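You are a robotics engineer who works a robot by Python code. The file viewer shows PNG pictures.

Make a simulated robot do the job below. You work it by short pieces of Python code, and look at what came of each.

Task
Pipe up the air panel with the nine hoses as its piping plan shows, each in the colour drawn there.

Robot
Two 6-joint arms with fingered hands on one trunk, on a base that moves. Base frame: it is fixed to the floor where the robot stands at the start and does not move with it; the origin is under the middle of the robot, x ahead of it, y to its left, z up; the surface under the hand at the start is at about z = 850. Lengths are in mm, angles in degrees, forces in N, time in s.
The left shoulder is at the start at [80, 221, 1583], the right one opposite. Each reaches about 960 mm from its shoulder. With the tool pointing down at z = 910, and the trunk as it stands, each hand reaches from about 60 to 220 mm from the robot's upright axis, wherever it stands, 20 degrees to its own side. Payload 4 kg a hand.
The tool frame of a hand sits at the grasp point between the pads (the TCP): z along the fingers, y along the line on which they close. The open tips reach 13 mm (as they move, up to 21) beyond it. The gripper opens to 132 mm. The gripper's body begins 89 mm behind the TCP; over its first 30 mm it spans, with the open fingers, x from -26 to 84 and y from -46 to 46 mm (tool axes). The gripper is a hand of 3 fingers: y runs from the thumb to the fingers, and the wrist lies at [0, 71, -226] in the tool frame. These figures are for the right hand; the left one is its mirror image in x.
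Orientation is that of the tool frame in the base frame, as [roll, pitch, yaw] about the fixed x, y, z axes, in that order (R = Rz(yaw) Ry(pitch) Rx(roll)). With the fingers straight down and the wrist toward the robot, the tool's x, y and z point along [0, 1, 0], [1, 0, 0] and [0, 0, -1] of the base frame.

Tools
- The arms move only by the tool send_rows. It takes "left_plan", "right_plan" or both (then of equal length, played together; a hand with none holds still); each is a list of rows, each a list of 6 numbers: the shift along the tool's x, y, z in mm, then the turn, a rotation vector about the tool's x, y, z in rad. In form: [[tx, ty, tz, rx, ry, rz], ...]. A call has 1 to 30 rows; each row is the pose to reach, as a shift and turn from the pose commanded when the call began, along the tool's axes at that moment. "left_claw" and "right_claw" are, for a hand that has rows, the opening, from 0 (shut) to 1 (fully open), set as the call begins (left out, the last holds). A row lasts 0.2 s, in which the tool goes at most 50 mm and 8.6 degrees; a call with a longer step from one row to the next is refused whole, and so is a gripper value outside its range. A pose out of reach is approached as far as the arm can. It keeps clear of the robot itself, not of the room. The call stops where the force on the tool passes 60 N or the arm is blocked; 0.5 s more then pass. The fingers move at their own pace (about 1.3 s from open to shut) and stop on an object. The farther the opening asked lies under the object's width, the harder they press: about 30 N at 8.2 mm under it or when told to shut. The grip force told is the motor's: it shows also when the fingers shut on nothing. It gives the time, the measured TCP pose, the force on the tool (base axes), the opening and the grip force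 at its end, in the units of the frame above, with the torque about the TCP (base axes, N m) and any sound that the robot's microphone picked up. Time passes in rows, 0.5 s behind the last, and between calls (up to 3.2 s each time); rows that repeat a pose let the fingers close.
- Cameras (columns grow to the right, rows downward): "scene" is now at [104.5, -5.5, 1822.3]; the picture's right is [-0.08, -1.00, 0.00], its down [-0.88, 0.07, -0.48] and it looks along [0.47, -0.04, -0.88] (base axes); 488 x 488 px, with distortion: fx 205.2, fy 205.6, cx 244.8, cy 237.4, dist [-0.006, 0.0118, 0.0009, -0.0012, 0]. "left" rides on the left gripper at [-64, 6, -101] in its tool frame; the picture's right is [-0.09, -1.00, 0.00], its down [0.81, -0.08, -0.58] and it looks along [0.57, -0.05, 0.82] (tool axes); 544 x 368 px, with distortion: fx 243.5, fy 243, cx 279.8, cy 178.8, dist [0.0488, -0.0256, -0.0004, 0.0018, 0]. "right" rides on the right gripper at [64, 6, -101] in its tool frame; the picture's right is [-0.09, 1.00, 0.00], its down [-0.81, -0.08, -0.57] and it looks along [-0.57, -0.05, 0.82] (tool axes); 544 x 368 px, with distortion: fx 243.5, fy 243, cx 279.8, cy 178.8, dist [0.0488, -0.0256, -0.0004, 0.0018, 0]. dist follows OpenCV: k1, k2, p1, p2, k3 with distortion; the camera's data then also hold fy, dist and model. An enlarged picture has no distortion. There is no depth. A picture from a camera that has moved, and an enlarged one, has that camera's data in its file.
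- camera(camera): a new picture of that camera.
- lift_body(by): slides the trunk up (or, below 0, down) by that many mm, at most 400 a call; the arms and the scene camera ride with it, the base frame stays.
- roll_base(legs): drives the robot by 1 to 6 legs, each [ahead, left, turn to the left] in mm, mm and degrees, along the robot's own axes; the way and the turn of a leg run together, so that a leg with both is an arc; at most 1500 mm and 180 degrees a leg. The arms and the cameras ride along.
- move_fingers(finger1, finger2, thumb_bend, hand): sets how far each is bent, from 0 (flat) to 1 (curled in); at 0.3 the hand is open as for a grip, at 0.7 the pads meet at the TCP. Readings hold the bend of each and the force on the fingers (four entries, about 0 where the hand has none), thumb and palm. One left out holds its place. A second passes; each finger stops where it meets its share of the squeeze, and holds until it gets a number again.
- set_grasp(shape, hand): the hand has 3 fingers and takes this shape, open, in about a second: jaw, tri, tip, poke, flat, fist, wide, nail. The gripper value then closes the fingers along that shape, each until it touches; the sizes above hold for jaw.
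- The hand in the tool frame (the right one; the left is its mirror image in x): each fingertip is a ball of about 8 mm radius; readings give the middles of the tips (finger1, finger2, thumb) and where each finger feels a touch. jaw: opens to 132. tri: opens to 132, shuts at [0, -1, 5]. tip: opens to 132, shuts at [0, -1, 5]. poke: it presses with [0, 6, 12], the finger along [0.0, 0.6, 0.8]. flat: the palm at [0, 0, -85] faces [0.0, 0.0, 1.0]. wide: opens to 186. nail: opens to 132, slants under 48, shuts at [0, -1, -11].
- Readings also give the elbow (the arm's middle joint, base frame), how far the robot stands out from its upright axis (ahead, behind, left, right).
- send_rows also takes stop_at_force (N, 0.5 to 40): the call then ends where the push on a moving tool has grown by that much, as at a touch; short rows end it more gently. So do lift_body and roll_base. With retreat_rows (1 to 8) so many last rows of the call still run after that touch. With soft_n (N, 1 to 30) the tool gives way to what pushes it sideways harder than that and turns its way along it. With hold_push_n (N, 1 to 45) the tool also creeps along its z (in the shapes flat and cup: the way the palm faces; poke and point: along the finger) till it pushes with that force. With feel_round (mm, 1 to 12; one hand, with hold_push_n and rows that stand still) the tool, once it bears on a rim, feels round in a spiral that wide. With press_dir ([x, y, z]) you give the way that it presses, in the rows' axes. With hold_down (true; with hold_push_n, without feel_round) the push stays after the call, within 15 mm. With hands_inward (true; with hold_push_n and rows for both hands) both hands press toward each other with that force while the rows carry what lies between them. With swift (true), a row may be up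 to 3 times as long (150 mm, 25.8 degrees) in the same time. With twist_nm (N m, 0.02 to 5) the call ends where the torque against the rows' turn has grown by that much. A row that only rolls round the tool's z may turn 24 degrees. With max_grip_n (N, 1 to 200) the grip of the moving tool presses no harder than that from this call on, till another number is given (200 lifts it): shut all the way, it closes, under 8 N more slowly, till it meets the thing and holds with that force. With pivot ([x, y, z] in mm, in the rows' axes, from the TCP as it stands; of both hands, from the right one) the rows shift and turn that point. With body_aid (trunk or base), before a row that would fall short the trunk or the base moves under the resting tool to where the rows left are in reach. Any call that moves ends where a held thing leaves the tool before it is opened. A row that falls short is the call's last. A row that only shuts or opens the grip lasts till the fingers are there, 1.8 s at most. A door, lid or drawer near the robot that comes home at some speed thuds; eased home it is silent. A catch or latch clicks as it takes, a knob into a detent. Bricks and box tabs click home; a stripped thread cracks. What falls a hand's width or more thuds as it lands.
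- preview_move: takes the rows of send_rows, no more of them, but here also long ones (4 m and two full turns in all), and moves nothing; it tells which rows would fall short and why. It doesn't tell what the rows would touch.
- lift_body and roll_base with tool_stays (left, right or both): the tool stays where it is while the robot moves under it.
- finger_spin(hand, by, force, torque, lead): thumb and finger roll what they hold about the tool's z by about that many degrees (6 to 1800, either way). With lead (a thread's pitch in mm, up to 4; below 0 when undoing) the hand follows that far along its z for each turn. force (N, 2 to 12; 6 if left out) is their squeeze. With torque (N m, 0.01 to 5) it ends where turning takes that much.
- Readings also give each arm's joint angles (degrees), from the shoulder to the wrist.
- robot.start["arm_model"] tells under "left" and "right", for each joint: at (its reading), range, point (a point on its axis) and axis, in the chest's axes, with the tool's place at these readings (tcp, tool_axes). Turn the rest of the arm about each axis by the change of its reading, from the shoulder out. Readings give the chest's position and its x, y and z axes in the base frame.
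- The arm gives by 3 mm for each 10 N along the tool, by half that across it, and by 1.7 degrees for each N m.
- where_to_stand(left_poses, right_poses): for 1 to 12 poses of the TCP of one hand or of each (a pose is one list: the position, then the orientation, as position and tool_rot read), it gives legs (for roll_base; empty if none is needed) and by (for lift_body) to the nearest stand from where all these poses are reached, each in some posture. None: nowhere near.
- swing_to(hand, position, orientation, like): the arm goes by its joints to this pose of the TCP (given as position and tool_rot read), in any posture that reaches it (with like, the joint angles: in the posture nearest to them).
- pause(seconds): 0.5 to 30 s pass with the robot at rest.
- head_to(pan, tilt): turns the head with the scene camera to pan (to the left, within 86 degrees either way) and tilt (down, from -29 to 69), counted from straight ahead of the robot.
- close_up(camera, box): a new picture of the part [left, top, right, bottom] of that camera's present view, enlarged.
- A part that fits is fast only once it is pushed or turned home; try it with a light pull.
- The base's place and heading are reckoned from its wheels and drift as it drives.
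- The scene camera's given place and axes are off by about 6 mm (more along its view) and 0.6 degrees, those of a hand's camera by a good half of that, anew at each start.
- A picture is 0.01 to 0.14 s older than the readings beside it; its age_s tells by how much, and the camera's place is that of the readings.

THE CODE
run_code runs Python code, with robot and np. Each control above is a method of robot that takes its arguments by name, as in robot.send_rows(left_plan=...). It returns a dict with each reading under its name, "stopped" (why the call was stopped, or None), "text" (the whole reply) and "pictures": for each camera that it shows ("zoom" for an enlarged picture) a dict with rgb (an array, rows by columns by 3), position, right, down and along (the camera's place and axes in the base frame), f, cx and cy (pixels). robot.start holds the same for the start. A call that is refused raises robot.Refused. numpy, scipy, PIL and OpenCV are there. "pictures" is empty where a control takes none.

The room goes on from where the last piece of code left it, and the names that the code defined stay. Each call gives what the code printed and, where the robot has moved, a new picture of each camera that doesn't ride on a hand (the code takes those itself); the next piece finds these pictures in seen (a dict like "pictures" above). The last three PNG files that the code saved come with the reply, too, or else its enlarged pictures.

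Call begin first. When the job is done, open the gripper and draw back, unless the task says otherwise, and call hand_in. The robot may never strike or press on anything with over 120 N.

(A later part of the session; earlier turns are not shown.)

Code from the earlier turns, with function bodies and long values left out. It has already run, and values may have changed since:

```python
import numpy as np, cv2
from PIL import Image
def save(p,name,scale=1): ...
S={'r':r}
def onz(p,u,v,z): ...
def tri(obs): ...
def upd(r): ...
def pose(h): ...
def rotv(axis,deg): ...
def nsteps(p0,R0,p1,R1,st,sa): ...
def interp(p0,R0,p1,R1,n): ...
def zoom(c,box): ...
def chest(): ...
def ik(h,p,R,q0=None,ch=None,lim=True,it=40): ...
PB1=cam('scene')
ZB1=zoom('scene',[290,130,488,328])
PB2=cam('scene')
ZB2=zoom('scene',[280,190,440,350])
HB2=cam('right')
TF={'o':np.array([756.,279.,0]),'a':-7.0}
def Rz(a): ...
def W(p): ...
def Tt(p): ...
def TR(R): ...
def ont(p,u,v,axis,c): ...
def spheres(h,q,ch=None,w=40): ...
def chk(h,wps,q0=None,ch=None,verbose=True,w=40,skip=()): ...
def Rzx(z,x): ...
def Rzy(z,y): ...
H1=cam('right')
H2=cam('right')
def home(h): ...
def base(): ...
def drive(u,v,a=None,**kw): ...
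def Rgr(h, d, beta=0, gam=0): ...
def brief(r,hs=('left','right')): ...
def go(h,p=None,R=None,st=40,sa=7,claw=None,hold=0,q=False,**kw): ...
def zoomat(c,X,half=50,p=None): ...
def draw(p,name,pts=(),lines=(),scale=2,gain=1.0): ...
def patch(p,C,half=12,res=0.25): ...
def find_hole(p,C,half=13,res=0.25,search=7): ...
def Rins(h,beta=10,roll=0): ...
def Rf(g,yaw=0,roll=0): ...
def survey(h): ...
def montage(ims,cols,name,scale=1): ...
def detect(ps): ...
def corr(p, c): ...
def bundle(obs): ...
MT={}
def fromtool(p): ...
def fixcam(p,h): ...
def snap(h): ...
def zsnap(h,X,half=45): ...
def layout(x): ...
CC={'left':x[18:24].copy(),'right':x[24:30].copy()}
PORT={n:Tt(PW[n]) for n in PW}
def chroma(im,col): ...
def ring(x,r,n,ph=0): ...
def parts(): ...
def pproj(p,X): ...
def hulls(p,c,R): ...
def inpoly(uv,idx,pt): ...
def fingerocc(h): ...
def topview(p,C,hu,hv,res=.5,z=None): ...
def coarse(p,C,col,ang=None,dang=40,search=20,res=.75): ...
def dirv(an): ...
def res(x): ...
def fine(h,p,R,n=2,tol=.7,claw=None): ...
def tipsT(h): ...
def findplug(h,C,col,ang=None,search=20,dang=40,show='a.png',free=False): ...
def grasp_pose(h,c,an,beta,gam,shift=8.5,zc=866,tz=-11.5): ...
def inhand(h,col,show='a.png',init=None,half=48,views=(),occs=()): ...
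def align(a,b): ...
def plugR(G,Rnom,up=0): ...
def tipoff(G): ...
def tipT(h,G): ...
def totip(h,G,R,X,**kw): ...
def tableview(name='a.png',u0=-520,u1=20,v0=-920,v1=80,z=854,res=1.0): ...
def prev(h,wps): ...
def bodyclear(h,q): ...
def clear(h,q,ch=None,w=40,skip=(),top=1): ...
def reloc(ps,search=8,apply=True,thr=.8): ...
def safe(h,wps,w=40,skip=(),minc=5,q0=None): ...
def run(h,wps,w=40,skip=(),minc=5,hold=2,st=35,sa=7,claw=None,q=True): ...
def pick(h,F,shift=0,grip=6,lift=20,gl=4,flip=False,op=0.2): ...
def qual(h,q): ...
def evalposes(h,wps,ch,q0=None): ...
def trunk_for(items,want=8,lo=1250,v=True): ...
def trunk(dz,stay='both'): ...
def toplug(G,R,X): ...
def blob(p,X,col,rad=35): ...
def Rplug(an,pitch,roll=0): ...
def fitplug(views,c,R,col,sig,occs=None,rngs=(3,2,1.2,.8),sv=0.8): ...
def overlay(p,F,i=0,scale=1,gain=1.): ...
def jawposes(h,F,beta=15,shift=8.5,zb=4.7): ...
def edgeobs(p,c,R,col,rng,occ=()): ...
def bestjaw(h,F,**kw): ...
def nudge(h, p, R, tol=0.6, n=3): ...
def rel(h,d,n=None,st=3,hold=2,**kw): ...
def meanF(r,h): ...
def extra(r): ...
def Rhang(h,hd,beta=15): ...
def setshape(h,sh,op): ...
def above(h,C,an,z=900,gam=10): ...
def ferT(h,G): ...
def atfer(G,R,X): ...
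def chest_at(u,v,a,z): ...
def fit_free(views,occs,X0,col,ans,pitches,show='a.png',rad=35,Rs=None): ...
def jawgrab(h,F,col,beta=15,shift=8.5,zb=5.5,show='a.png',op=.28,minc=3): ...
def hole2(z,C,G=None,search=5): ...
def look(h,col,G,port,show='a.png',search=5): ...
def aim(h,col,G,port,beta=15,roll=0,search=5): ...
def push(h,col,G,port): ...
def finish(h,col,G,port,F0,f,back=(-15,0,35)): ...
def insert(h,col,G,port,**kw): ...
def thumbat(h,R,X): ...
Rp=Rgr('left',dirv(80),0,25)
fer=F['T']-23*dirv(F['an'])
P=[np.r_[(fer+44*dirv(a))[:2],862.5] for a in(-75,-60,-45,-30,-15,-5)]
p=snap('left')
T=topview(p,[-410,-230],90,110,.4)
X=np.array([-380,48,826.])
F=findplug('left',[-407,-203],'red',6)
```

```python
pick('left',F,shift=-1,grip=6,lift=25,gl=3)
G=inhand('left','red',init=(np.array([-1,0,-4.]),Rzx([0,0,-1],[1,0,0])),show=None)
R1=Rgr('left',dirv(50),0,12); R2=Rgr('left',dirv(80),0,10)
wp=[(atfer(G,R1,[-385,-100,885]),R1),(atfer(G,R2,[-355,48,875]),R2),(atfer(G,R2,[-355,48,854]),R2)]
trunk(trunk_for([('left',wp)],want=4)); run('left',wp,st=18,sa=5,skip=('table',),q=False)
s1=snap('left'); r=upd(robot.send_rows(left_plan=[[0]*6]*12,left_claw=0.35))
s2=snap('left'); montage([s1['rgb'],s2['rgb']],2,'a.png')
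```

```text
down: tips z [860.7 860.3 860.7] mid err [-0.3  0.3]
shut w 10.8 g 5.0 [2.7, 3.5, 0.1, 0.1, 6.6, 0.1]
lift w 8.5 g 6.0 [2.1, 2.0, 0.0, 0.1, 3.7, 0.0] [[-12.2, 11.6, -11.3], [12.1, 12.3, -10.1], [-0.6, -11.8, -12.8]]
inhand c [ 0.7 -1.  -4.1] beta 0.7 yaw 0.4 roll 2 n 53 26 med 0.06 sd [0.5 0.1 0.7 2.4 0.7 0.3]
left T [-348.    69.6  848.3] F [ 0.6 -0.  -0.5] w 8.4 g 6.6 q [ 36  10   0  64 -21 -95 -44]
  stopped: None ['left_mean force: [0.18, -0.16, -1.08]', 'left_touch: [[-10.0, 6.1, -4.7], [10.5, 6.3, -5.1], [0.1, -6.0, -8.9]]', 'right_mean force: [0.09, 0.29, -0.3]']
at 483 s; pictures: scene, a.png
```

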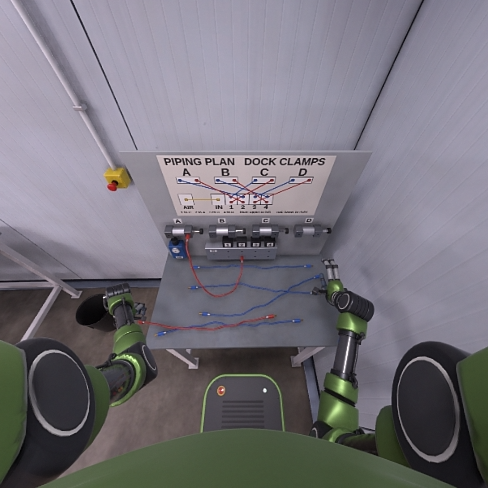

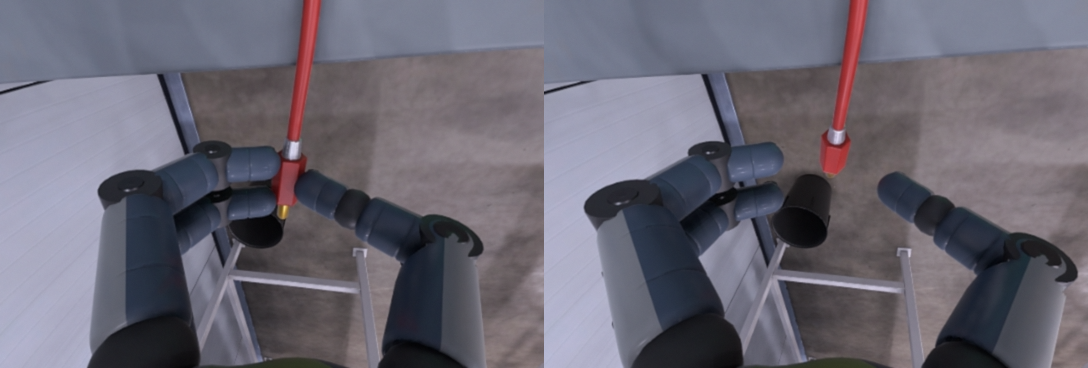

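```python
def edgeviews(h,X0,an,col,pitches=(15,45,75),gams=((0,20),(-22,45)),dist=38):
    V=[];O=[]
    for b,g in gams:
        R=Rgr(h,dirv(an),b,g); wp=[(X0-R[:,2]*dist,R)]
        trunk(trunk_for([(h,wp)],want=5)); run(h,wp,hold=4,st=25)
        if not V: setshape(h,'jaw',.5)
        V.append(zsnap(h,X0,55)); O.append(fingerocc(h))
    return fit_free(V[::-1],O[::-1],X0,col,[an],pitches)
tp,tR=pose('left'); run('left',[(tp+[0,0,30],tR@rotv([1,0,0],-5))],skip=('table',))
F=edgeviews('left',W([-352,62,835]),88,'red')
def listjaw(h,F):
  for p_,R_ in jawposes(h,F):
    if R_[2,2]>.2: continue
    row=[]
    for cz in(1582,1500,1420,1340):
        c,C=chest(); ch=(np.r_[c[:2],cz],C); q,e=ik(h,p_,R_,ch=ch,lim=False); row.append((round(qual(h,q)),clear(h,q,ch,w=25)[0]) if e<1 else None)
    print(TR(R_)[:,2],TR(R_)[:,1],row)
listjaw('left',F)
```

```text
free plug [-346.8   66.1  832.4] an 75.7 pitch 27.3 n 169 38 med 0.07 tri [0.46, 0.46] offs [array([-0.1, -1.5,  1. ])]
[ 1.  0. -0.] [0.  0.5 0.9] [None, (28, -2), (33, -2), (25, -2)]
[ 0.5 -0.3 -0.8] [0.9 0.1 0.5] [(27, 24), (13, 24), (-1, 24), (-14, 24)]
[-0.4 -0.1 -0.9] [ 0.8 -0.4 -0.4] [None, (2, 7), (-14, 7), (-23, 7)]
[-0.9  0.4 -0.2] [-0.  -0.5 -0.9] [None, None, None, None]
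at 491 s; pictures: scene, a.png
```

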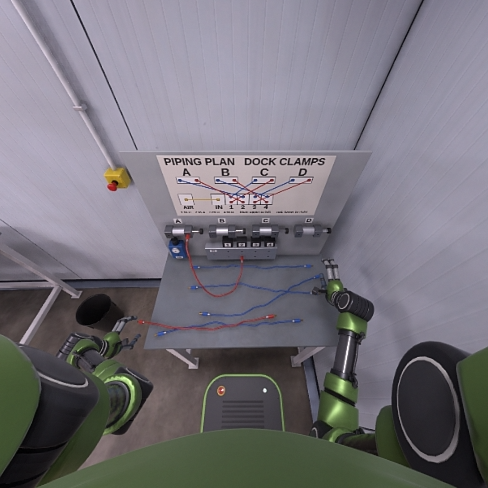

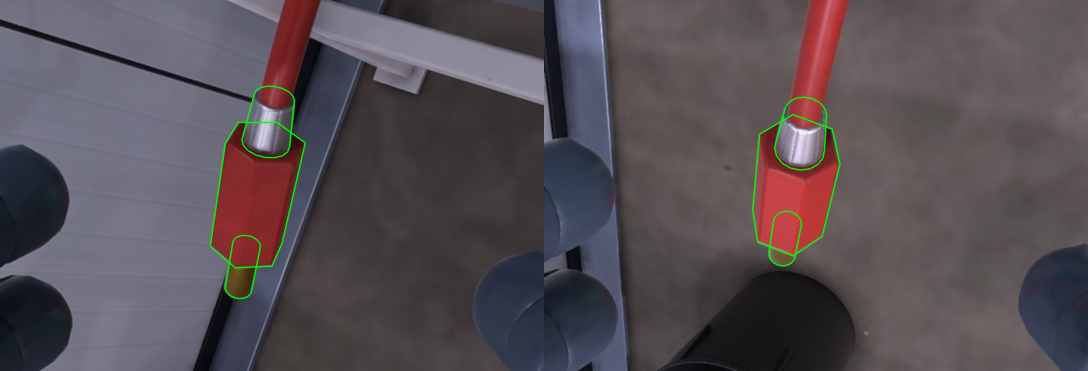

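```python
print(chest()[0])
def jawtrunk(h,F):
    c,C=chest(); best=None
    for p_,R_ in jawposes(h,F):
        if R_[2,2]>.2: continue
        for cz in np.arange(1582,1240,-20):
            ch=(np.r_[c[:2],cz],C); q,e=ik(h,p_,R_,ch=ch,lim=False)
            if e<1:
                sc=min(qual(h,q),clear(h,q,ch,w=25)[0],14)-R_[2,2]-abs(cz-c[2])/100
                if best is None or sc>best[0]: best=(sc,cz)
    if abs(best[1]-c[2])>12: print('trunk to',best); trunk(float(best[1]-c[2]))
jawtrunk('left',F)
G=jawgrab('left',F,'red')
```

```text
[ -26.9  -29.7 1578.5]
refit d [-0.4 -0.8  1.6] n 82 med 0.06
w 10.4 g 30.0 [[-11.9, 8.7, 4.9], [11.6, 12.3, 4.6], [0.0, -11.4, 2.3]] [12.7, 12.8, 0.0, 0.1, 27.3, 0.0]
inhand c [ 7.6 -0.2  7.2] beta 17.2 yaw -1.5 roll 38 n 45 16 med 0.05 sd [0.8 0.3 0.6 1.8 0.5 0.4]
at 498 s; pictures: scene, a.png
```

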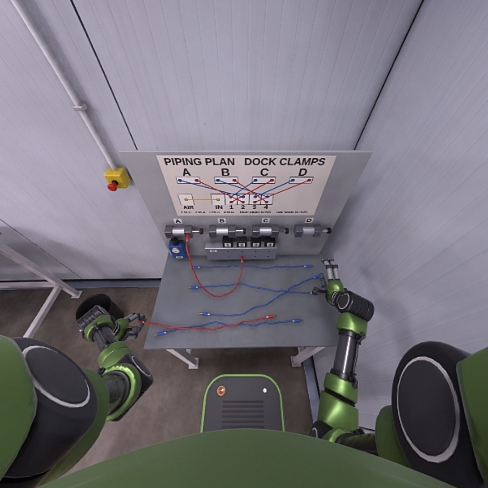

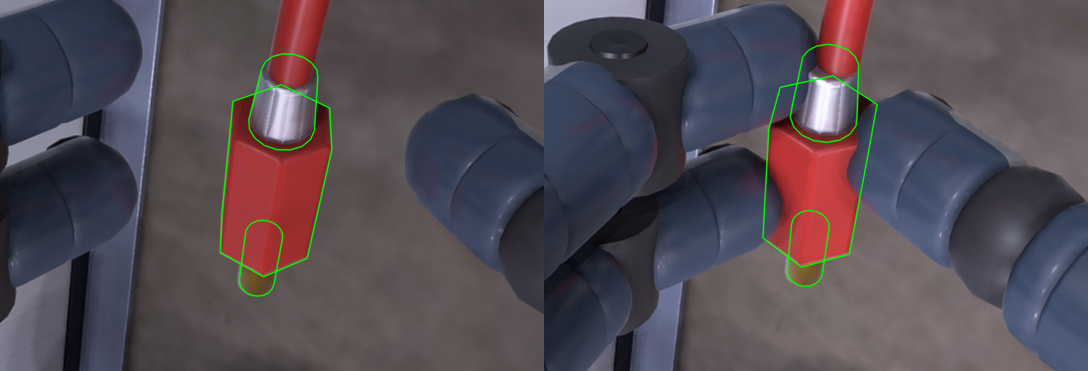

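```python
def prepose(h,G,port,d=(-50,0,22),beta=15,roll=0):
    R=plugR(G,Rins(h,beta,roll)); return W(PORT[port]+np.array(d))-R@tipoff(G),R
pp=prepose('left',G,'L3'); fin=prepose('left',G,'L3',(18,0,0))
tp,tR=pose('left')
wp=[(tp+[0,0,60],tR),(W([-300,-100,1040]),Rgr('left',dirv(65),15,35)),(W([-240,-380,1040]),Rgr('left',dirv(20),25,15))]
chk('left',wp,w=14)
c,C=chest()
for cz in(1500,1450,1400,1350): print(cz,[round(evalposes('left',[x],(np.r_[c[:2],cz],C),[-30,20,0,60,-40,-90,-50])) for x in(wp[-1],pp,fin)],round(evalposes('right',[pose('right')],(np.r_[c[:2],cz],C))))
```

```text
left [-351.1   60.   902.7] q [ 50.7   4.8   0.   77.3   1.6 -99.2 -56.6] margin 16 err 0.0 jump 5 (30, 'table', 'tip')
left [-300. -100. 1040.] q [ 13.  -14.9   0.  119.6 -15.2 -99.5 -39.7] margin 15 err 0.0 jump 7 (54, 'table', 'tip')
left [-240. -380. 1040.] q [ -35.     5.     0.    98.7  -35.9 -109.2  -39. ] margin 6 err 0.0 jump 5 (171, 'table', 'tip')
1500 [-4, 18, -64] 19
1450 [-11, 11, -2] 13
1400 [-16, 5, 15] 8
1350 [-21, 0, 11] 3
at 498 s; pictures: none, as the robot has not moved
```

```python
def other(h): return 'left' if h=='right' else 'right'
def plan_staged(h,wps,w=40,skip=(),want=9):
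    c,C=chest(); Zs=np.array(sorted(set([round(c[2],1)]+[z for z in np.arange(1582,1230,-25.) if abs(z-c[2])>8]))); k0=int(np.abs(Zs-c[2]).argmin()); K=len(Zs)
    chs=[(np.r_[c[:2],z],C) for z in Zs]; o=other(h); oq=np.array([evalposes(o,[pose(o)],ch) for ch in chs])
    P=[pose(h)]+[(np.array(p,float),R) for p,R in wps]; n=len(wps); seg=np.zeros((n,K)); node=np.zeros((n+1,K))
    qs=[np.array(S['r'][h+'_joint angles'],float) for k in range(K)]
    for k in range(K): node[0,k]=evalposes(h,[P[0]],chs[k])
    for i in range(n):
        ps=interp(*P[i],*P[i+1],nsteps(*P[i],*P[i+1],60,12))
        for k in range(K):
            q=qs[k].copy(); m=node[i,k]
            for p,R in ps:
                q[3]=max(q[3],30); q2,e=ik(h,p,R,q,chs[k],lim=False,it=15); v=qual(h,q2) if e<1 else -30-e; m=min(m,v)
                if e<1: q=q2
            seg[i,k]=m; node[i+1,k]=v; qs[k]=q
    cost=lambda m:max(0,want-m)**2*.15+(1000 if m<2.5 else 0)
    D={k0:(0,[])}
    for i in range(n):
        D2={}
        for k in range(K):
            for j,(cj,pj) in D.items():
                a,b=min(j,k),max(j,k); t=0 if j==k else 2+.1*(b-a)+cost(min(node[i,a:b+1].min(),oq[a:b+1].min())+(3 if i==0 else 0))
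                v=cj+t+cost(seg[i,k])
                if k not in D2 or v<D2[k][0]: D2[k]=(v,pj+[k])
        D=D2
    v,ks=min(D.values(),key=lambda x:x[0]); return v,[Zs[k] for k in ks],[round(seg[i,k]) for i,k in enumerate(ks)]
def staged(h,wps,then=(),**kw):
    v,zs,qs=plan_staged(h,list(wps)+list(then)); print('staged',np.round(zs),qs)
    if v>900: raise RuntimeError('no staged plan')
    i=0; n=len(wps)
    while i<n:
        j=i
        while j+1<n and zs[j+1]==zs[i]: j+=1
        if abs(zs[i]-chest()[0][2])>7: trunk(float(zs[i]-chest()[0][2]))
        r=run(h,wps[i:j+1],**kw); i=j+1
    if then and abs(zs[n]-chest()[0][2])>7: trunk(float(zs[n]-chest()[0][2]))
    return r
wp=[(tp+[0,0,60],tR),(W([-300,-100,1040]),Rgr('left',dirv(65),15,35)),(W([-240,-380,1040]),Rgr('left',dirv(20),30,20)),(W([-190,-450,970]),Rins('left',28)),pp]
staged('left',wp,then=[fin],w=14,st=25,hold=3)
pl,pr=snap('left'),snap('right'); reloc([pl],search=6); save(pl,'b.png')
G=aim('left','red',G,'L3')
```

```text
staged [1578. 1578. 1578. 1578. 1507. 1432.] [16, 15, 13, 13, 10, 8]
reloc ['U1', 'U3', 'L3'] shift [ 1.1  0.9 -0.5] rms 0.36
inhand c [ 7.6  0.6 12.5] beta 24.9 yaw -0.8 roll 55 n 23 6 med 0.02 sd [1.  0.5 0.7 3.  0.6 0.6]
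  tip-port [-14.8  -1.6  -7.1] dir [-0.6 -7.7] hole (array([0. , 0.9, 1.6]), np.float64(3.7), 60, 0.02)
inhand c [ 7.6  0.6 12.9] beta 23.7 yaw -1.0 roll 57 n 24 7 med 0.02 sd [1.1 0.6 0.4 2.7 0.5 0.7]
  tip-port [-6.3 -0.3  0.1] dir [0.2 1.3] hole (array([ 0. , -0.3,  0.5]), np.float64(3.74), 38, 0.02)
err [6.3 0.  0.4]
at 516 s; pictures: scene, b.png, a.png
```

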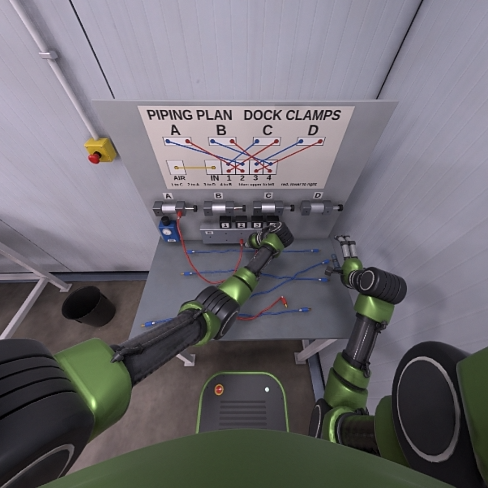

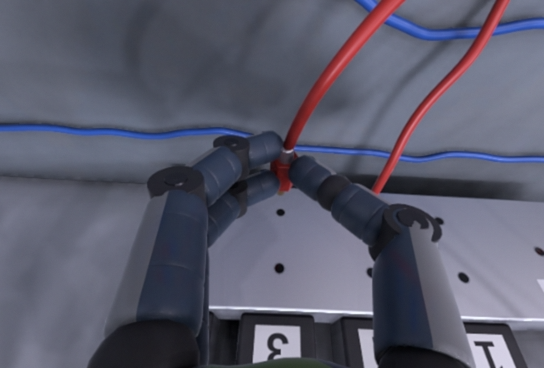

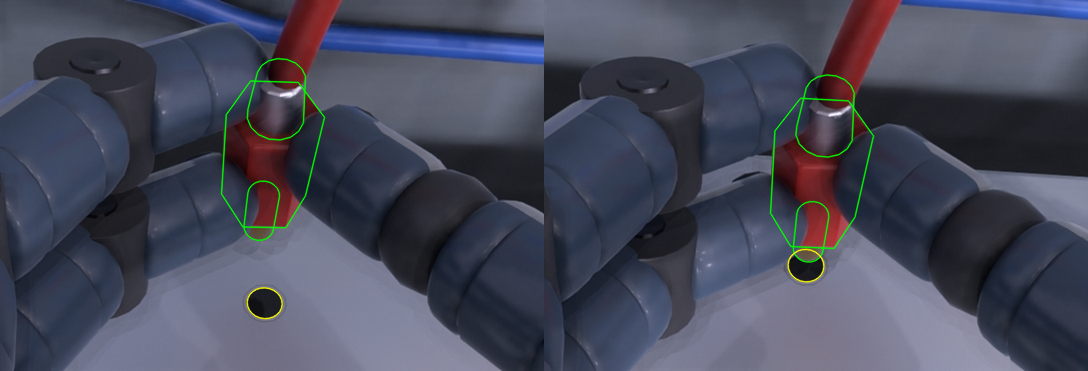

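```python
print(S['r']['left_fingertips'],S['r']['left_finger forces'])
insert('left','red',G,'L3')
```

```text
[[-11.7, 10.6, 6.1], [12.1, 9.8, 3.7], [0.2, -10.0, 1.0]] [9.5, 7.4, 0.1, 0.0, 18.1, 0.0]
 push 6.4:-1,-1,0 6.6:-5,-1,0 9.2:-5,0,0 10.1:-6,-0,2 10.6:-10,1,2 12.4:-13,1,3 12.2:-16,2,5 16.8:-16,1,4 ['heard: snap']
 pull [-3.3  1.1  4.2] depth 16.5 []
 seated L3 [-13.2   0.6  -0. ] n 66
at 535 s; pictures: scene, b.png
```

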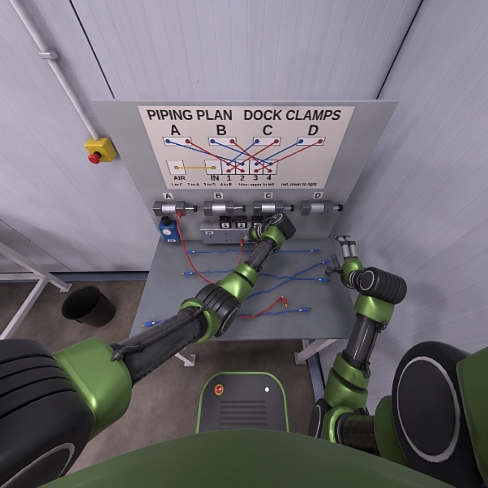

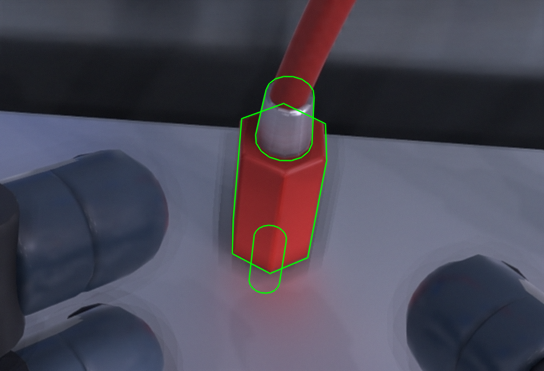

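```python
PARK={'left':lambda:(W([-230,-20,1130]),Rf(68,5)),'right':lambda:(W([-220,-790,1130]),Rf(70,0))}
def retreat(h,port):
    P=PORT[port]; s=1 if h=='left' else -1
    wp=[(W([-190,P[1],max(P[2]+60,1000)]),Rins(h,35))]
    if abs(P[1]-Tt(PARK[h]()[0])[1])>250: wp+=[(W([-260,(P[1]+Tt(PARK[h]()[0])[1])/2,1110]),Rf(55,-s*35)@rotv([0,0,1],s*15))]
    staged(h,wp+[PARK[h]()])
    trunk(1582-chest()[0][2])
retreat('left','L3'); tableview()
```

```text
staged [1507. 1507. 1507.] [10, 8, 9]
at 543 s; pictures: scene, a.png
```

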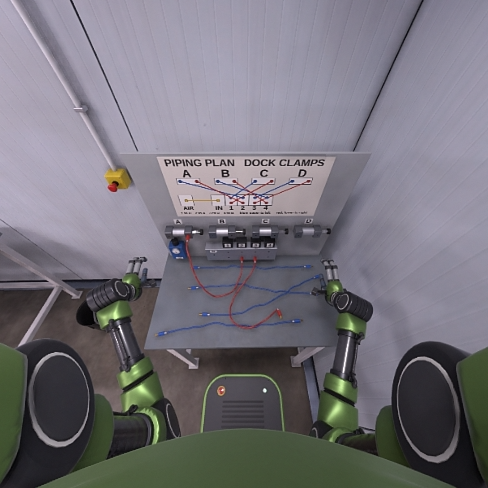

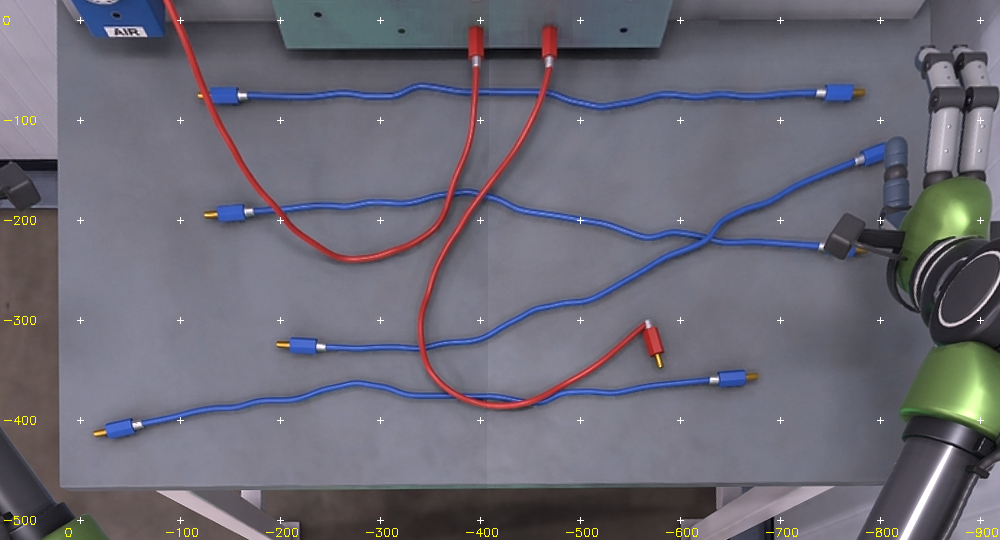

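```python
setshape('right','nail',.35)
wp=[(W([-300,-650,1020]),Rgr('right',dirv(-110),0,40)),above('right',[-320,-582],-162,z=900,gam=5)]
staged('right',wp,hold=3)
F=findplug('right',[-320,-582],'red',-162)
def dopick(h,F,col,shift=0,flip=False,lift=25,gl=2,op=.2):
    an=F['an']+(180 if flip else 0); gp,gR=grasp_pose(h,F['T'],an,0,0.8,shift=0,zc=860)
    trunk(trunk_for([(h,[pose(h),(gp,gR),(gp+[0,0,lift],gR@rotv([1,0,0],-gl))])],want=4))
    r=pick(h,F,shift=shift,grip=6,lift=lift,gl=gl,flip=flip,op=op); s=(1 if h=='left' else -1)*(-1 if flip else 1)
    if r[h+'_grip_width']<4: raise RuntimeError('pick failed')
    return inhand(h,col,init=(np.array([s*shift,0,-4.]),Rzx([0,0,-1],[s,0,0])),show='b.png')
G=dopick('right',F,'red',shift=-1)
```

```text
staged [1583. 1583.] [14, 12]
plug red coarse 0.79 [-323.  -578.   857.7] rpy [   0.6    1.9 -163.6] n 107 34 med 0.14
down: tips z [859.9 859.7 860.8] mid err [ 0.9 -0.2]
shut w 12.3 g 5.1 [2.3, 2.4, 0.1, 0.0, 4.1, 0.0]
lift w 8.5 g 5.9 [1.9, 1.9, 0.1, 0.0, 3.7, 0.0] [[12.0, 11.9, -11.3], [-11.8, 12.1, -11.3], [-0.3, -12.1, -11.6]]
inhand c [-1.1 -1.  -3.6] beta 0.6 yaw 0.2 roll 59 n 57 28 med 0.08 sd [0.4 0.4 0.5 2.5 0.5 0.4]
at 559 s; pictures: scene, a.png, b.png
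```

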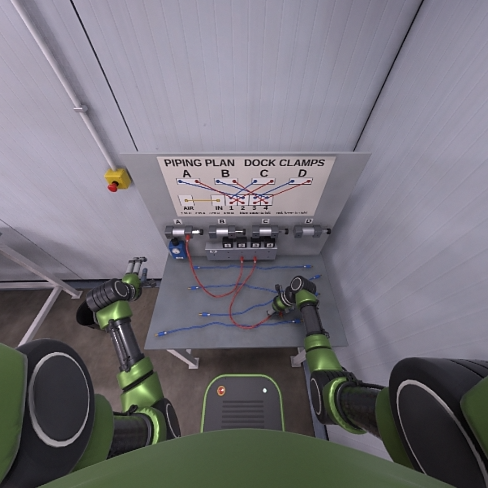

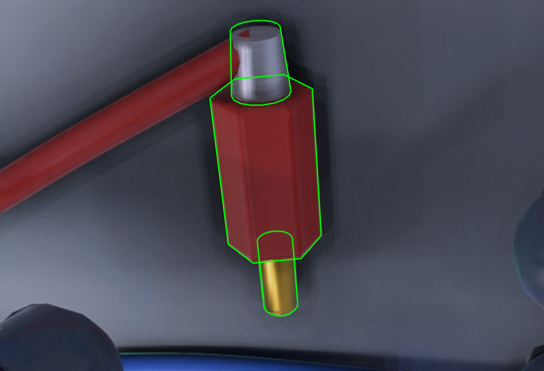

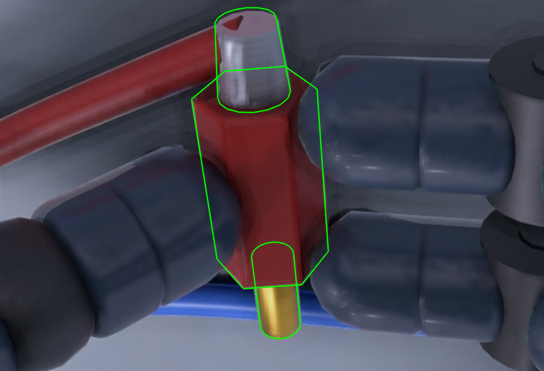

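```python
R1=Rgr('right',dirv(-170),0,8)
run('right',[(atfer(G,R1,[-400,-530,905]),R1)],st=20,sa=5)
drive(-895,-420,tool_stays='right')
R3=Rgr('right',dirv(-195),0,0)
wp=[(atfer(G,R3,[-520,-420,890]),R3),(atfer(G,R3,[-575,-330,860]),R3),(atfer(G,R3,[-570,-325,805]),R3)]
staged('right',wp,st=18,sa=5,skip=('table',),q=False)
r=upd(robot.send_rows(right_plan=[[0]*6]*12,right_claw=0.35))
tp,tR=pose('right'); run('right',[(tp+[0,0,60],tR)],hold=6)
s2=snap('right'); zs=zoom('scene',[170,290,290,410]); save(s2,'a.png'); save(zs,'b.png')
```

```text
base [-893.5 -420.2   -0.5] None [566.0, 290.0, 433.0, 303.0]
staged [1583. 1583. 1583.] [31, 31, 23]
right T [-592.2 -320.7  799.8] F [-0.6  0.3  0.2] w 8.0 g 5.8 q [-51  -1   0  66  31 -31 133]
  stopped: None ['left_mean force: [-0.09, -0.17, -0.18]', 'right_mean force: [0.28, 0.1, -0.44]', 'right_touch: [[10.1, 7.0, -4.2], [-10.1, 7.2, -3.6], [-0.2, -5.7, -9.8]]']
at 575 s; pictures: scene, a.png, b.png
```

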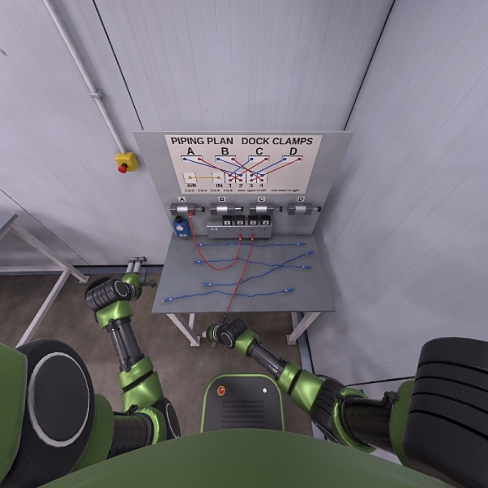

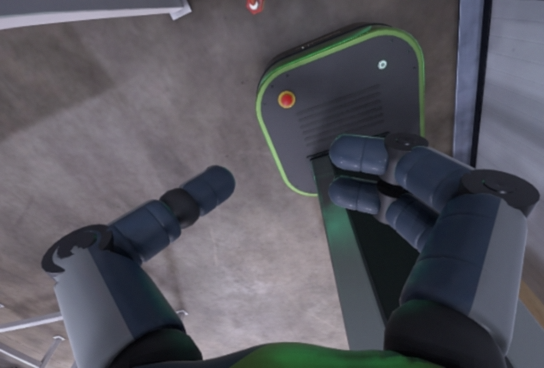

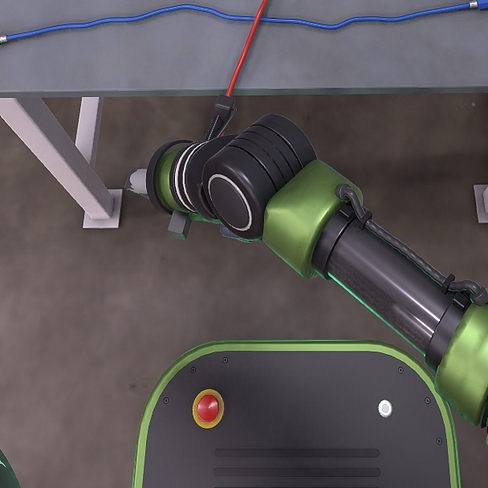

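```python
def hangviews(h,X0,col,hd,rad=70):
    s=1 if h=='left' else -1
    Rh=Rhang(h,hd,18); staged(h,[(X0-Rh[:,2]*75+[0,0,25],Rh)],hold=3); setshape(h,'jaw',.5)
    p=snap(h); b=blob(p,X0,col,rad); save(p,'b.png')
    zs=zoomat('scene',X0,45); bs=blob(zs,X0,col,rad)
    X1,e=tri([(p,*b),(zs,*bs)]); print('rough',Tt(X1),e)
    if max(e)>9: save(zs,'c.png'); raise RuntimeError('views disagree')
    staged(h,[(X1-Rh[:,2]*45+[0,0,20],Rh)],hold=4,st=20); v1=zsnap(h,X1,52); o1=fingerocc(h)
    Rh=Rhang(h,hd-s*15,0); staged(h,[(X1-Rh[:,2]*35+[0,0,-22],Rh)],hold=4,st=20); v2=zsnap(h,X1,55); o2=fingerocc(h)
    return fit_free([v2,v1],[o2,o1],X1,col,[180],[88,65])
X0=W([-535,-325,695]); Rh=Rhang('right',50,40)
wp=[(W([-600,-420,900]),Rgr('right',dirv(-170),0,20)),(W([-590,-390,800]),Rh)]
chk('right',wp); staged('right',wp)
F=hangviews('right',X0,'red',50); listjaw('right',F)
```

```text
right [-600. -420.  900.] q [-46.9  -8.8   0.   93.   16.9 -72.9 123.1] margin 33 err 0.0 jump 5 (117, 'table', 'finger')
right [-590. -390.  800.] q [-22.9 -10.9   0.   57.1  76.6 -60.   -7.7] margin 46 err 0.0 jump 11 (86, 'table', 'finger')
staged [1584. 1584.] [30, 25]
staged [1482.] [19]
rough [-523.9 -313.5  683.7] [2.91, 2.91]
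staged [1457.] [15]
staged [1332.] [4]
Traceback (most recent call last):
  File "code100", line 14, in <module>
    F=hangviews('right',X0,'red',50); listjaw('right',F)
  File "code100", line 9, in hangviews
    Rh=Rhang(h,hd-s*15,0); staged(h,[(X1-Rh[:,2]*35+[0,0,-22],Rh)],hold=4,st=20); v2=zsnap(h,X1,55); o2=fingerocc(h)
                           ~~~~~~^^^^^^^^^^^^^^^^^^^^^^^^^^^^^^^^^^^^^^^^^^^^^^^
  File "code95", line 29, in staged
    if v>900: raise RuntimeError('no staged plan')
              ^^^^^^^^^^^^^^^^^^^^^^^^^^^^^^^^^^^^
RuntimeError: no staged plan
at 592 s; pictures: scene, b.png
```

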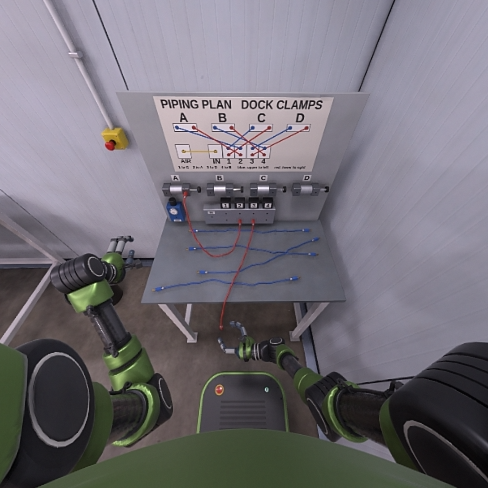

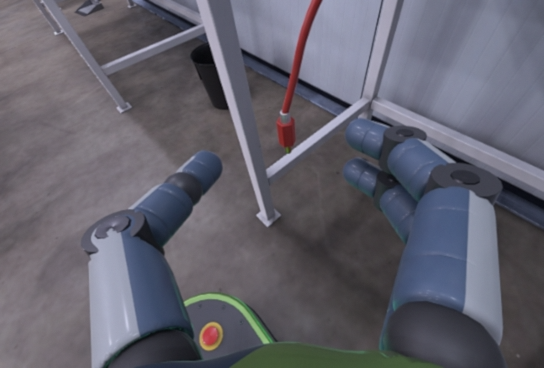

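```python
run('left',[(W([-300,-20,990]),Rf(88,5))])
def hangviews2(h,X1,col,hd):
    s=1 if h=='left' else -1; Rh=Rhang(h,hd,18)
    staged(h,[(X1-Rh[:,2]*45+[0,0,20],Rh)],hold=4,st=20); v1=zsnap(h,X1,52); o1=fingerocc(h)
    Rh=Rhang(h,hd-s*12,0); staged(h,[(X1-Rh[:,2]*35+[0,0,-22],Rh)],hold=4,st=20); v2=zsnap(h,X1,55); o2=fingerocc(h)
    return fit_free([v2,v1],[o2,o1],X1,col,[180],[88,65])
F=hangviews2('right',W([-524,-313,684]),'red',48); listjaw('right',F)
```

```text
staged [1457.] [15]
staged [1332.] [10]
free plug [-523.8 -316.8  691.5] an 37.3 pitch 88.9 n 202 58 med 0.06 tri [0.5, 0.5] offs [array([ 0. , -0.4, -0. ])]
[-0.1 -1.  -0.3] [-1.   0.1 -0. ] [None, None, None, None]
[-0.9 -0.4 -0.3] [-0.4  0.9  0. ] [None, None, None, None]
[-0.8  0.5 -0.3] [0.6 0.8 0. ] [None, None, None, None]
[ 0.1  1.  -0.2] [ 1.  -0.1  0. ] [None, None, None, (13, -38)]
[ 0.9  0.4 -0.2] [ 0.4 -0.9 -0. ] [None, None, (8, 74), (18, 74)]
[ 0.8 -0.5 -0.3] [-0.6 -0.8 -0. ] [None, None, None, (-104, 83)]
at 599 s; pictures: scene, a.png
```

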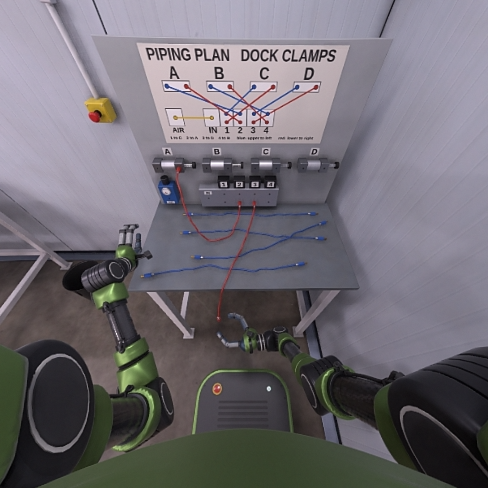

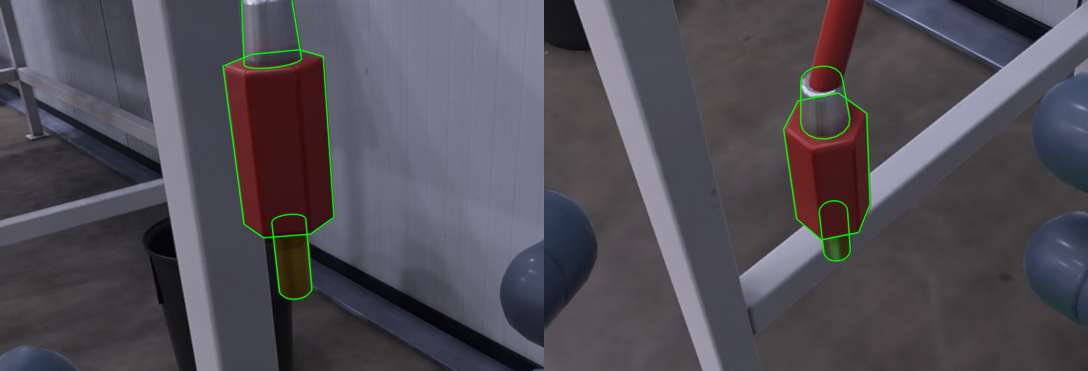

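```python
gp,gR=bestjaw('right',F); staged('right',[(gp-gR[:,2]*50,gR)],then=[(gp,gR)],st=20)
G=jawgrab('right',F,'red',zb=4.0)
```

```text
staged [1330. 1330.] [8, 8]
refit d [-0.8 -0.6 -0. ] n 82 med 0.07
w 5.3 g 30.1 [[12.5, 9.2, 4.8], [-12.5, 10.3, 6.1], [-0.6, -13.6, 4.0]] [11.9, 16.4, 0.0, 0.0, 30.9, 0.0]
inhand c [-9.5 -1.7  5.8] beta 12.6 yaw -7.1 roll 31 n 60 17 med 0.10 sd [0.8 0.7 0.1 1.2 0.3 0.7]
at 608 s; pictures: scene, a.png
```

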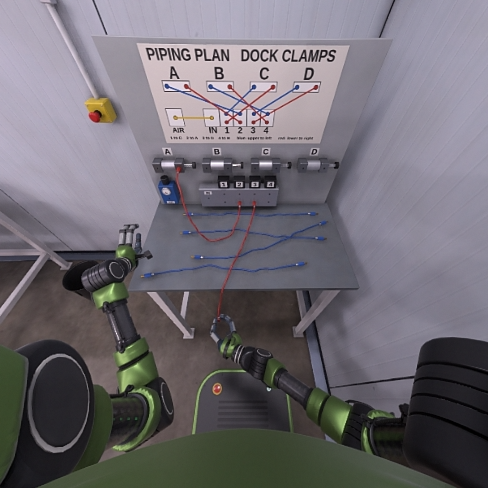

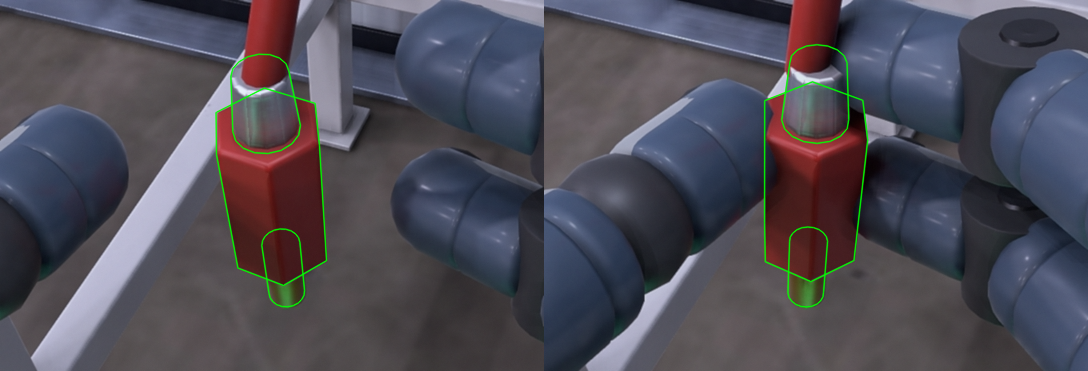

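```python
def upfromfront(h,vt):
    s=1 if h=='left' else -1
    tp,tR=pose(h); run(h,[(tp+Rz(TF['a'])@np.array([-20,0,20]),tR)],w=14)
    trunk(1582-chest()[0][2],stay=other(h)); v0=Tt(pose(h)[0])[1]
    staged(h,[(W([-480,v0+(vt-v0)*.3,1020]),Rf(60,-s*35)@rotv([0,0,1],s*50)),(W([-420,v0+(vt-v0)*.7,1060]),Rins(h,35))],w=14,st=25,sa=6)
run('left',[(W([-400,-20,1080]),Rf(75,5))])
upfromfront('right',-700)
drive(-745,-400)
pp=prepose('right',G,'D2',(-50,0,10)); fin=prepose('right',G,'D2',(18,0,0))
staged('right',[pp],then=[fin],w=14,st=25,hold=3)
pl,pr=snap('left'),snap('right'); reloc([pl,pr],search=10); montage([pl['rgb'],pr['rgb']],2,'b.png')
G=aim('right','red',G,'D2')
```

```text
staged [1582. 1582.] [13, 24]
base [-747.3 -395.2   -0.6] None [518.0, 290.0, 444.0, 315.0]
staged [1582. 1582.] [24, 28]
reloc ['D2', 'U3', 'U4', 'L4'] shift [1.  0.8 0.5] rms 0.20
inhand c [-9.4 -1.   5.6] beta 17.6 yaw -7.4 roll 30 n 55 15 med 0.05 sd [0.8 0.7 0.1 1.3 0.3 0.6]
  tip-port [-16.1   0.8  -0.9] dir [-0.5 -4.9] hole (array([0. , 0.1, 0.4]), np.float64(3.64), 60, 0.03)
inhand c [-8.9 -0.9  4.6] beta 18.1 yaw -7.3 roll 28 n 60 15 med 0.10 sd [0.8 0.5 0.2 1.5 0.3 0.5]
  tip-port [-7.6 -0.   0. ] dir [ 0.1 -0.6] hole (array([0. , 0.1, 0.6]), np.float64(3.63), 46, 0.03)
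err [7.6 0.1 0.5]
at 629 s; pictures: scene, b.png, a.png
```

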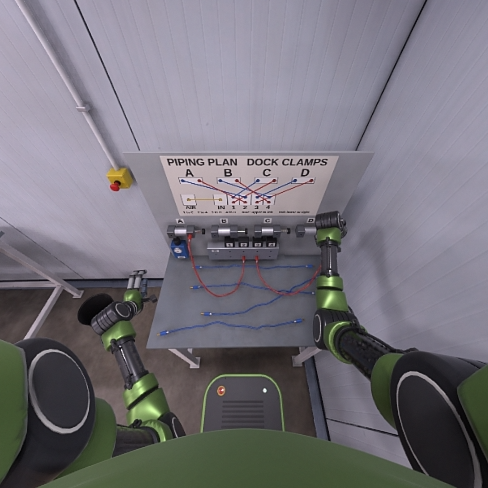

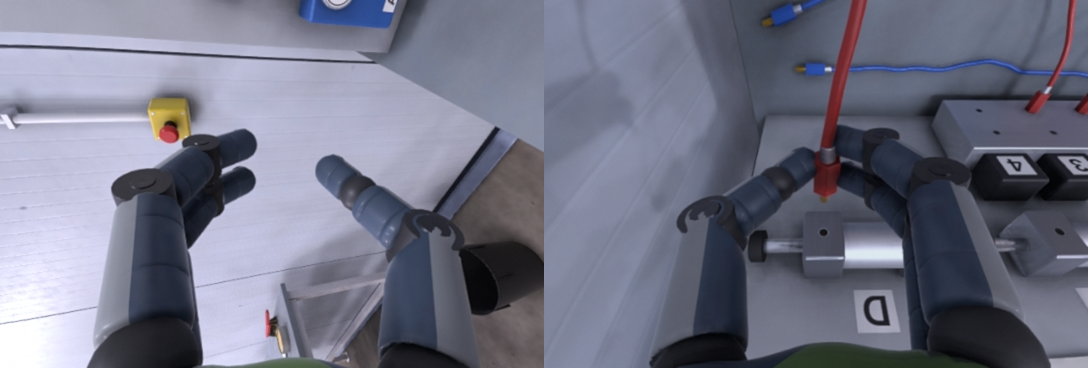

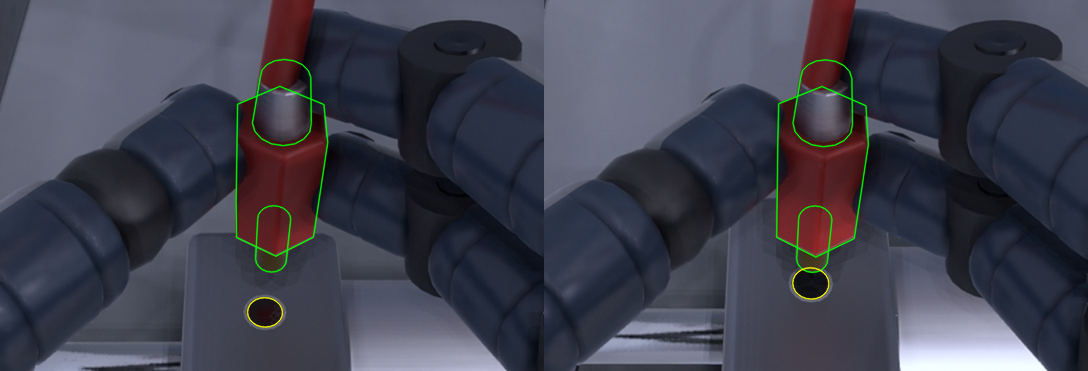

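```python
insert('right','red',G,'D2'); retreat('right','D2'); tableview()
```

```text
push 4.5:-3,0,0 4.7:-6,-0,0 7.8:-5,-1,1 8.4:-8,-1,1 10.2:-11,-1,1 10.5:-15,-0,1 14.5:-13,-1,2 ['heard: snap']
 pull [-4.1  0.7  5. ] depth 13.3 []
 seated D2 [-13.1   1.1   0.9] n 66
staged [1582. 1582.] [30, 29]
at 650 s; pictures: scene, b.png, a.png
```

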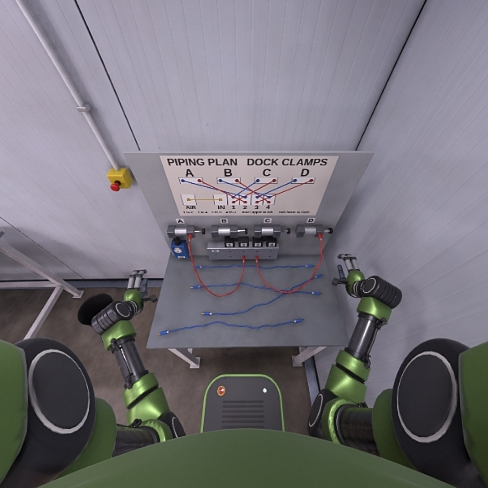

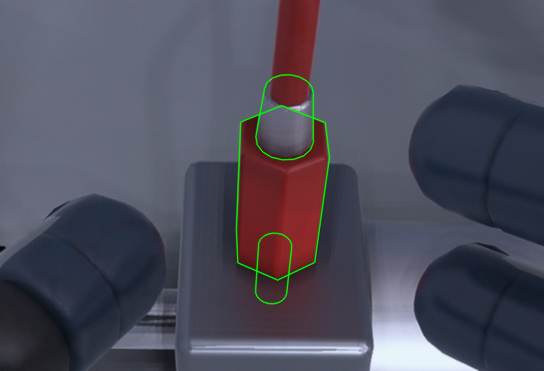

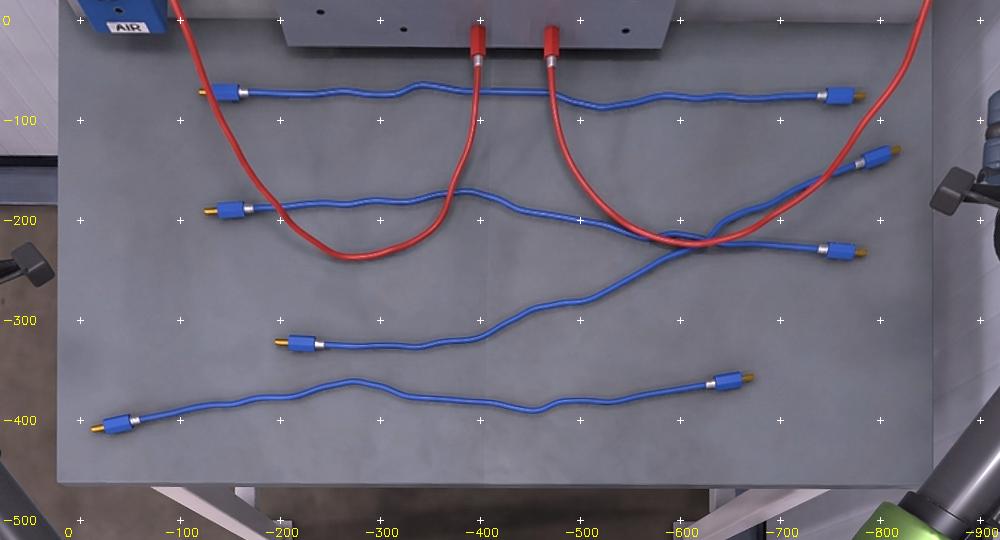

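```python
TFsave=dict(TF); TF.update(o=np.array([756.,279.,0]),a=-7.0)
H1c,H2c,HB2c=[corr(p,CC['right']) for p in(H1,H2,HB2)]
for n,(u,v) in dict(ybody=(480,470),r1body=(541,463),r2fer=(575,517)).items(): print(n,Tt(onz(H2c,u/2,v/2,857)))
for n,(u,v) in dict(gus=(427,542),gusf=(584,623),pf=(572,672),pb=(618,516),pb2=(655,390),pb3=(727,168),te=(440,485),te2=(372,572)).items(): print(n,Tt(onz(H2c,u/2,v/2,850)))
for n,(u,v) in dict(gus=(416,467),gusf=(563,547),pf=(558,593),tb=(356,503),tbr=(637,114),gr=(642,130),gr2=(709,168)).items(): print('H1',n,Tt(onz(H1c,u/2,v/2,850)))
for n,(u,v) in dict(tbl=(517,31),gus=(541,109),gusf=(512,259),pfl=(487,273),pbl=(488,260)).items(): print('HB2',n,Tt(onz(HB2c,u/2,v/2,850)))
# wall seam seen from two hand views and the head
for p,pts in((H1c,[(0,325),(205,540)]),(H2c,[(0,632),(198,638)])):
    print([ont(p,u/2,v/2,0,263) for u,v in pts])
print([ont(ZB2,u/2,v/2,0,263) for u,v in((431,0),(115,755))],[ont(ZB1,u/2,v/2,0,263) for u,v in((428,0),(62,877))])
print('bar',[Tt(onz(PB1,u,v,200)) for u,v in((327,325),(345,420))],'leg feet',Tt(onz(PB2,322,437,0)),Tt(onz(PB2,308,342,0)))
TF.update(TFsave)
# knuckle geometry in the tool frame
for nm,p,px in(('jaw39',H2,(877,347)),):
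    o=np.array([64,6,-101.])+MT['right'][1]@CC['right'][:3]; x,y=(px[0]/2-279.8)/243.5,(px[1]/2-178.8)/243; d=MT['right'][1]@[x,y,1]; print(nm,o+d*(21-o[0])/d[0])
o=np.array([64,6,-101.])+MT['right'][1]@CC['right'][:3]
for nm,px,xx in(('nail33 finger',(965,362),21),('nail33 thumb',(185,478),9),('jaw39 thumb',(265,440),9),('nail0 f',(833,342),21)):
    x,y=(px[0]/2-279.8)/243.5,(px[1]/2-178.8)/243; d=MT['right'][1]@[x,y,1]; print(nm,o+d*(xx-o[0])/d[0])
```

```text
ybody [ 162.4 -127.4  857. ]
r1body [ 110.9 -161.8  857. ]
r2fer [  59.3 -128.3  857. ]
gus [174.8 -51.3 850. ]
gusf [ 17.5 -49.1 850. ]
pf [ 15.1 -11.2 850. ]
pb [  16.3 -151.7  850. ]
pb2 [  18.7 -313.7  850. ]
pb3 [  17.5 -815.8  850. ]
te [ 189.2 -100.   850. ]
te2 [203.4 -12.6 850. ]
H1 gus [173.4 -47.9 850. ]
H1 gusf [ 19.5 -47.3 850. ]
H1 pf [  9.1 -10.  850. ]
H1 tb [198.9   3.2 850. ]
H1 tbr [ 195.7 -873.   850. ]
H1 gr [ 170.3 -826.   850. ]
H1 gr2 [  24.  -820.3  850. ]
HB2 tbl [197.   11.3 850. ]
HB2 gus [178.5 -54.3 850. ]
HB2 gusf [ 34.4 -56.3 850. ]
HB2 pfl [  7.1 -19.  850. ]
HB2 pbl [ 17.1 -16.3 850. ]
[array([ 263. ,   76.9, 1131.7]), array([263. ,  78.1, 882.1])]
[array([ 263. ,   63.8, 1127.9]), array([263. ,  62.6, 948.3])]
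[array([ 263. ,   85.9, 1389.2]), array([263. ,  85.8, 260.3])] [array([ 263. ,   85.6, 1329.5]), array([263. ,  84.1,  73.1])]
bar [array([ 93.1, -39.5, 200. ]), array([-369.5,  -35.5,  200. ])] leg feet [-418.7  -41.1    0. ] [147.  -27.7   0. ]
jaw39 [ 21.   49.9 -45.4]
nail33 finger [ 21.   59.6 -50.7]
nail33 thumb [  9.  -65.6 -52. ]
jaw39 thumb [  9.  -55.6 -43.8]
nail0 f [ 21.   44.2 -43.2]
at 650 s; pictures: none, as the robot has not moved
```

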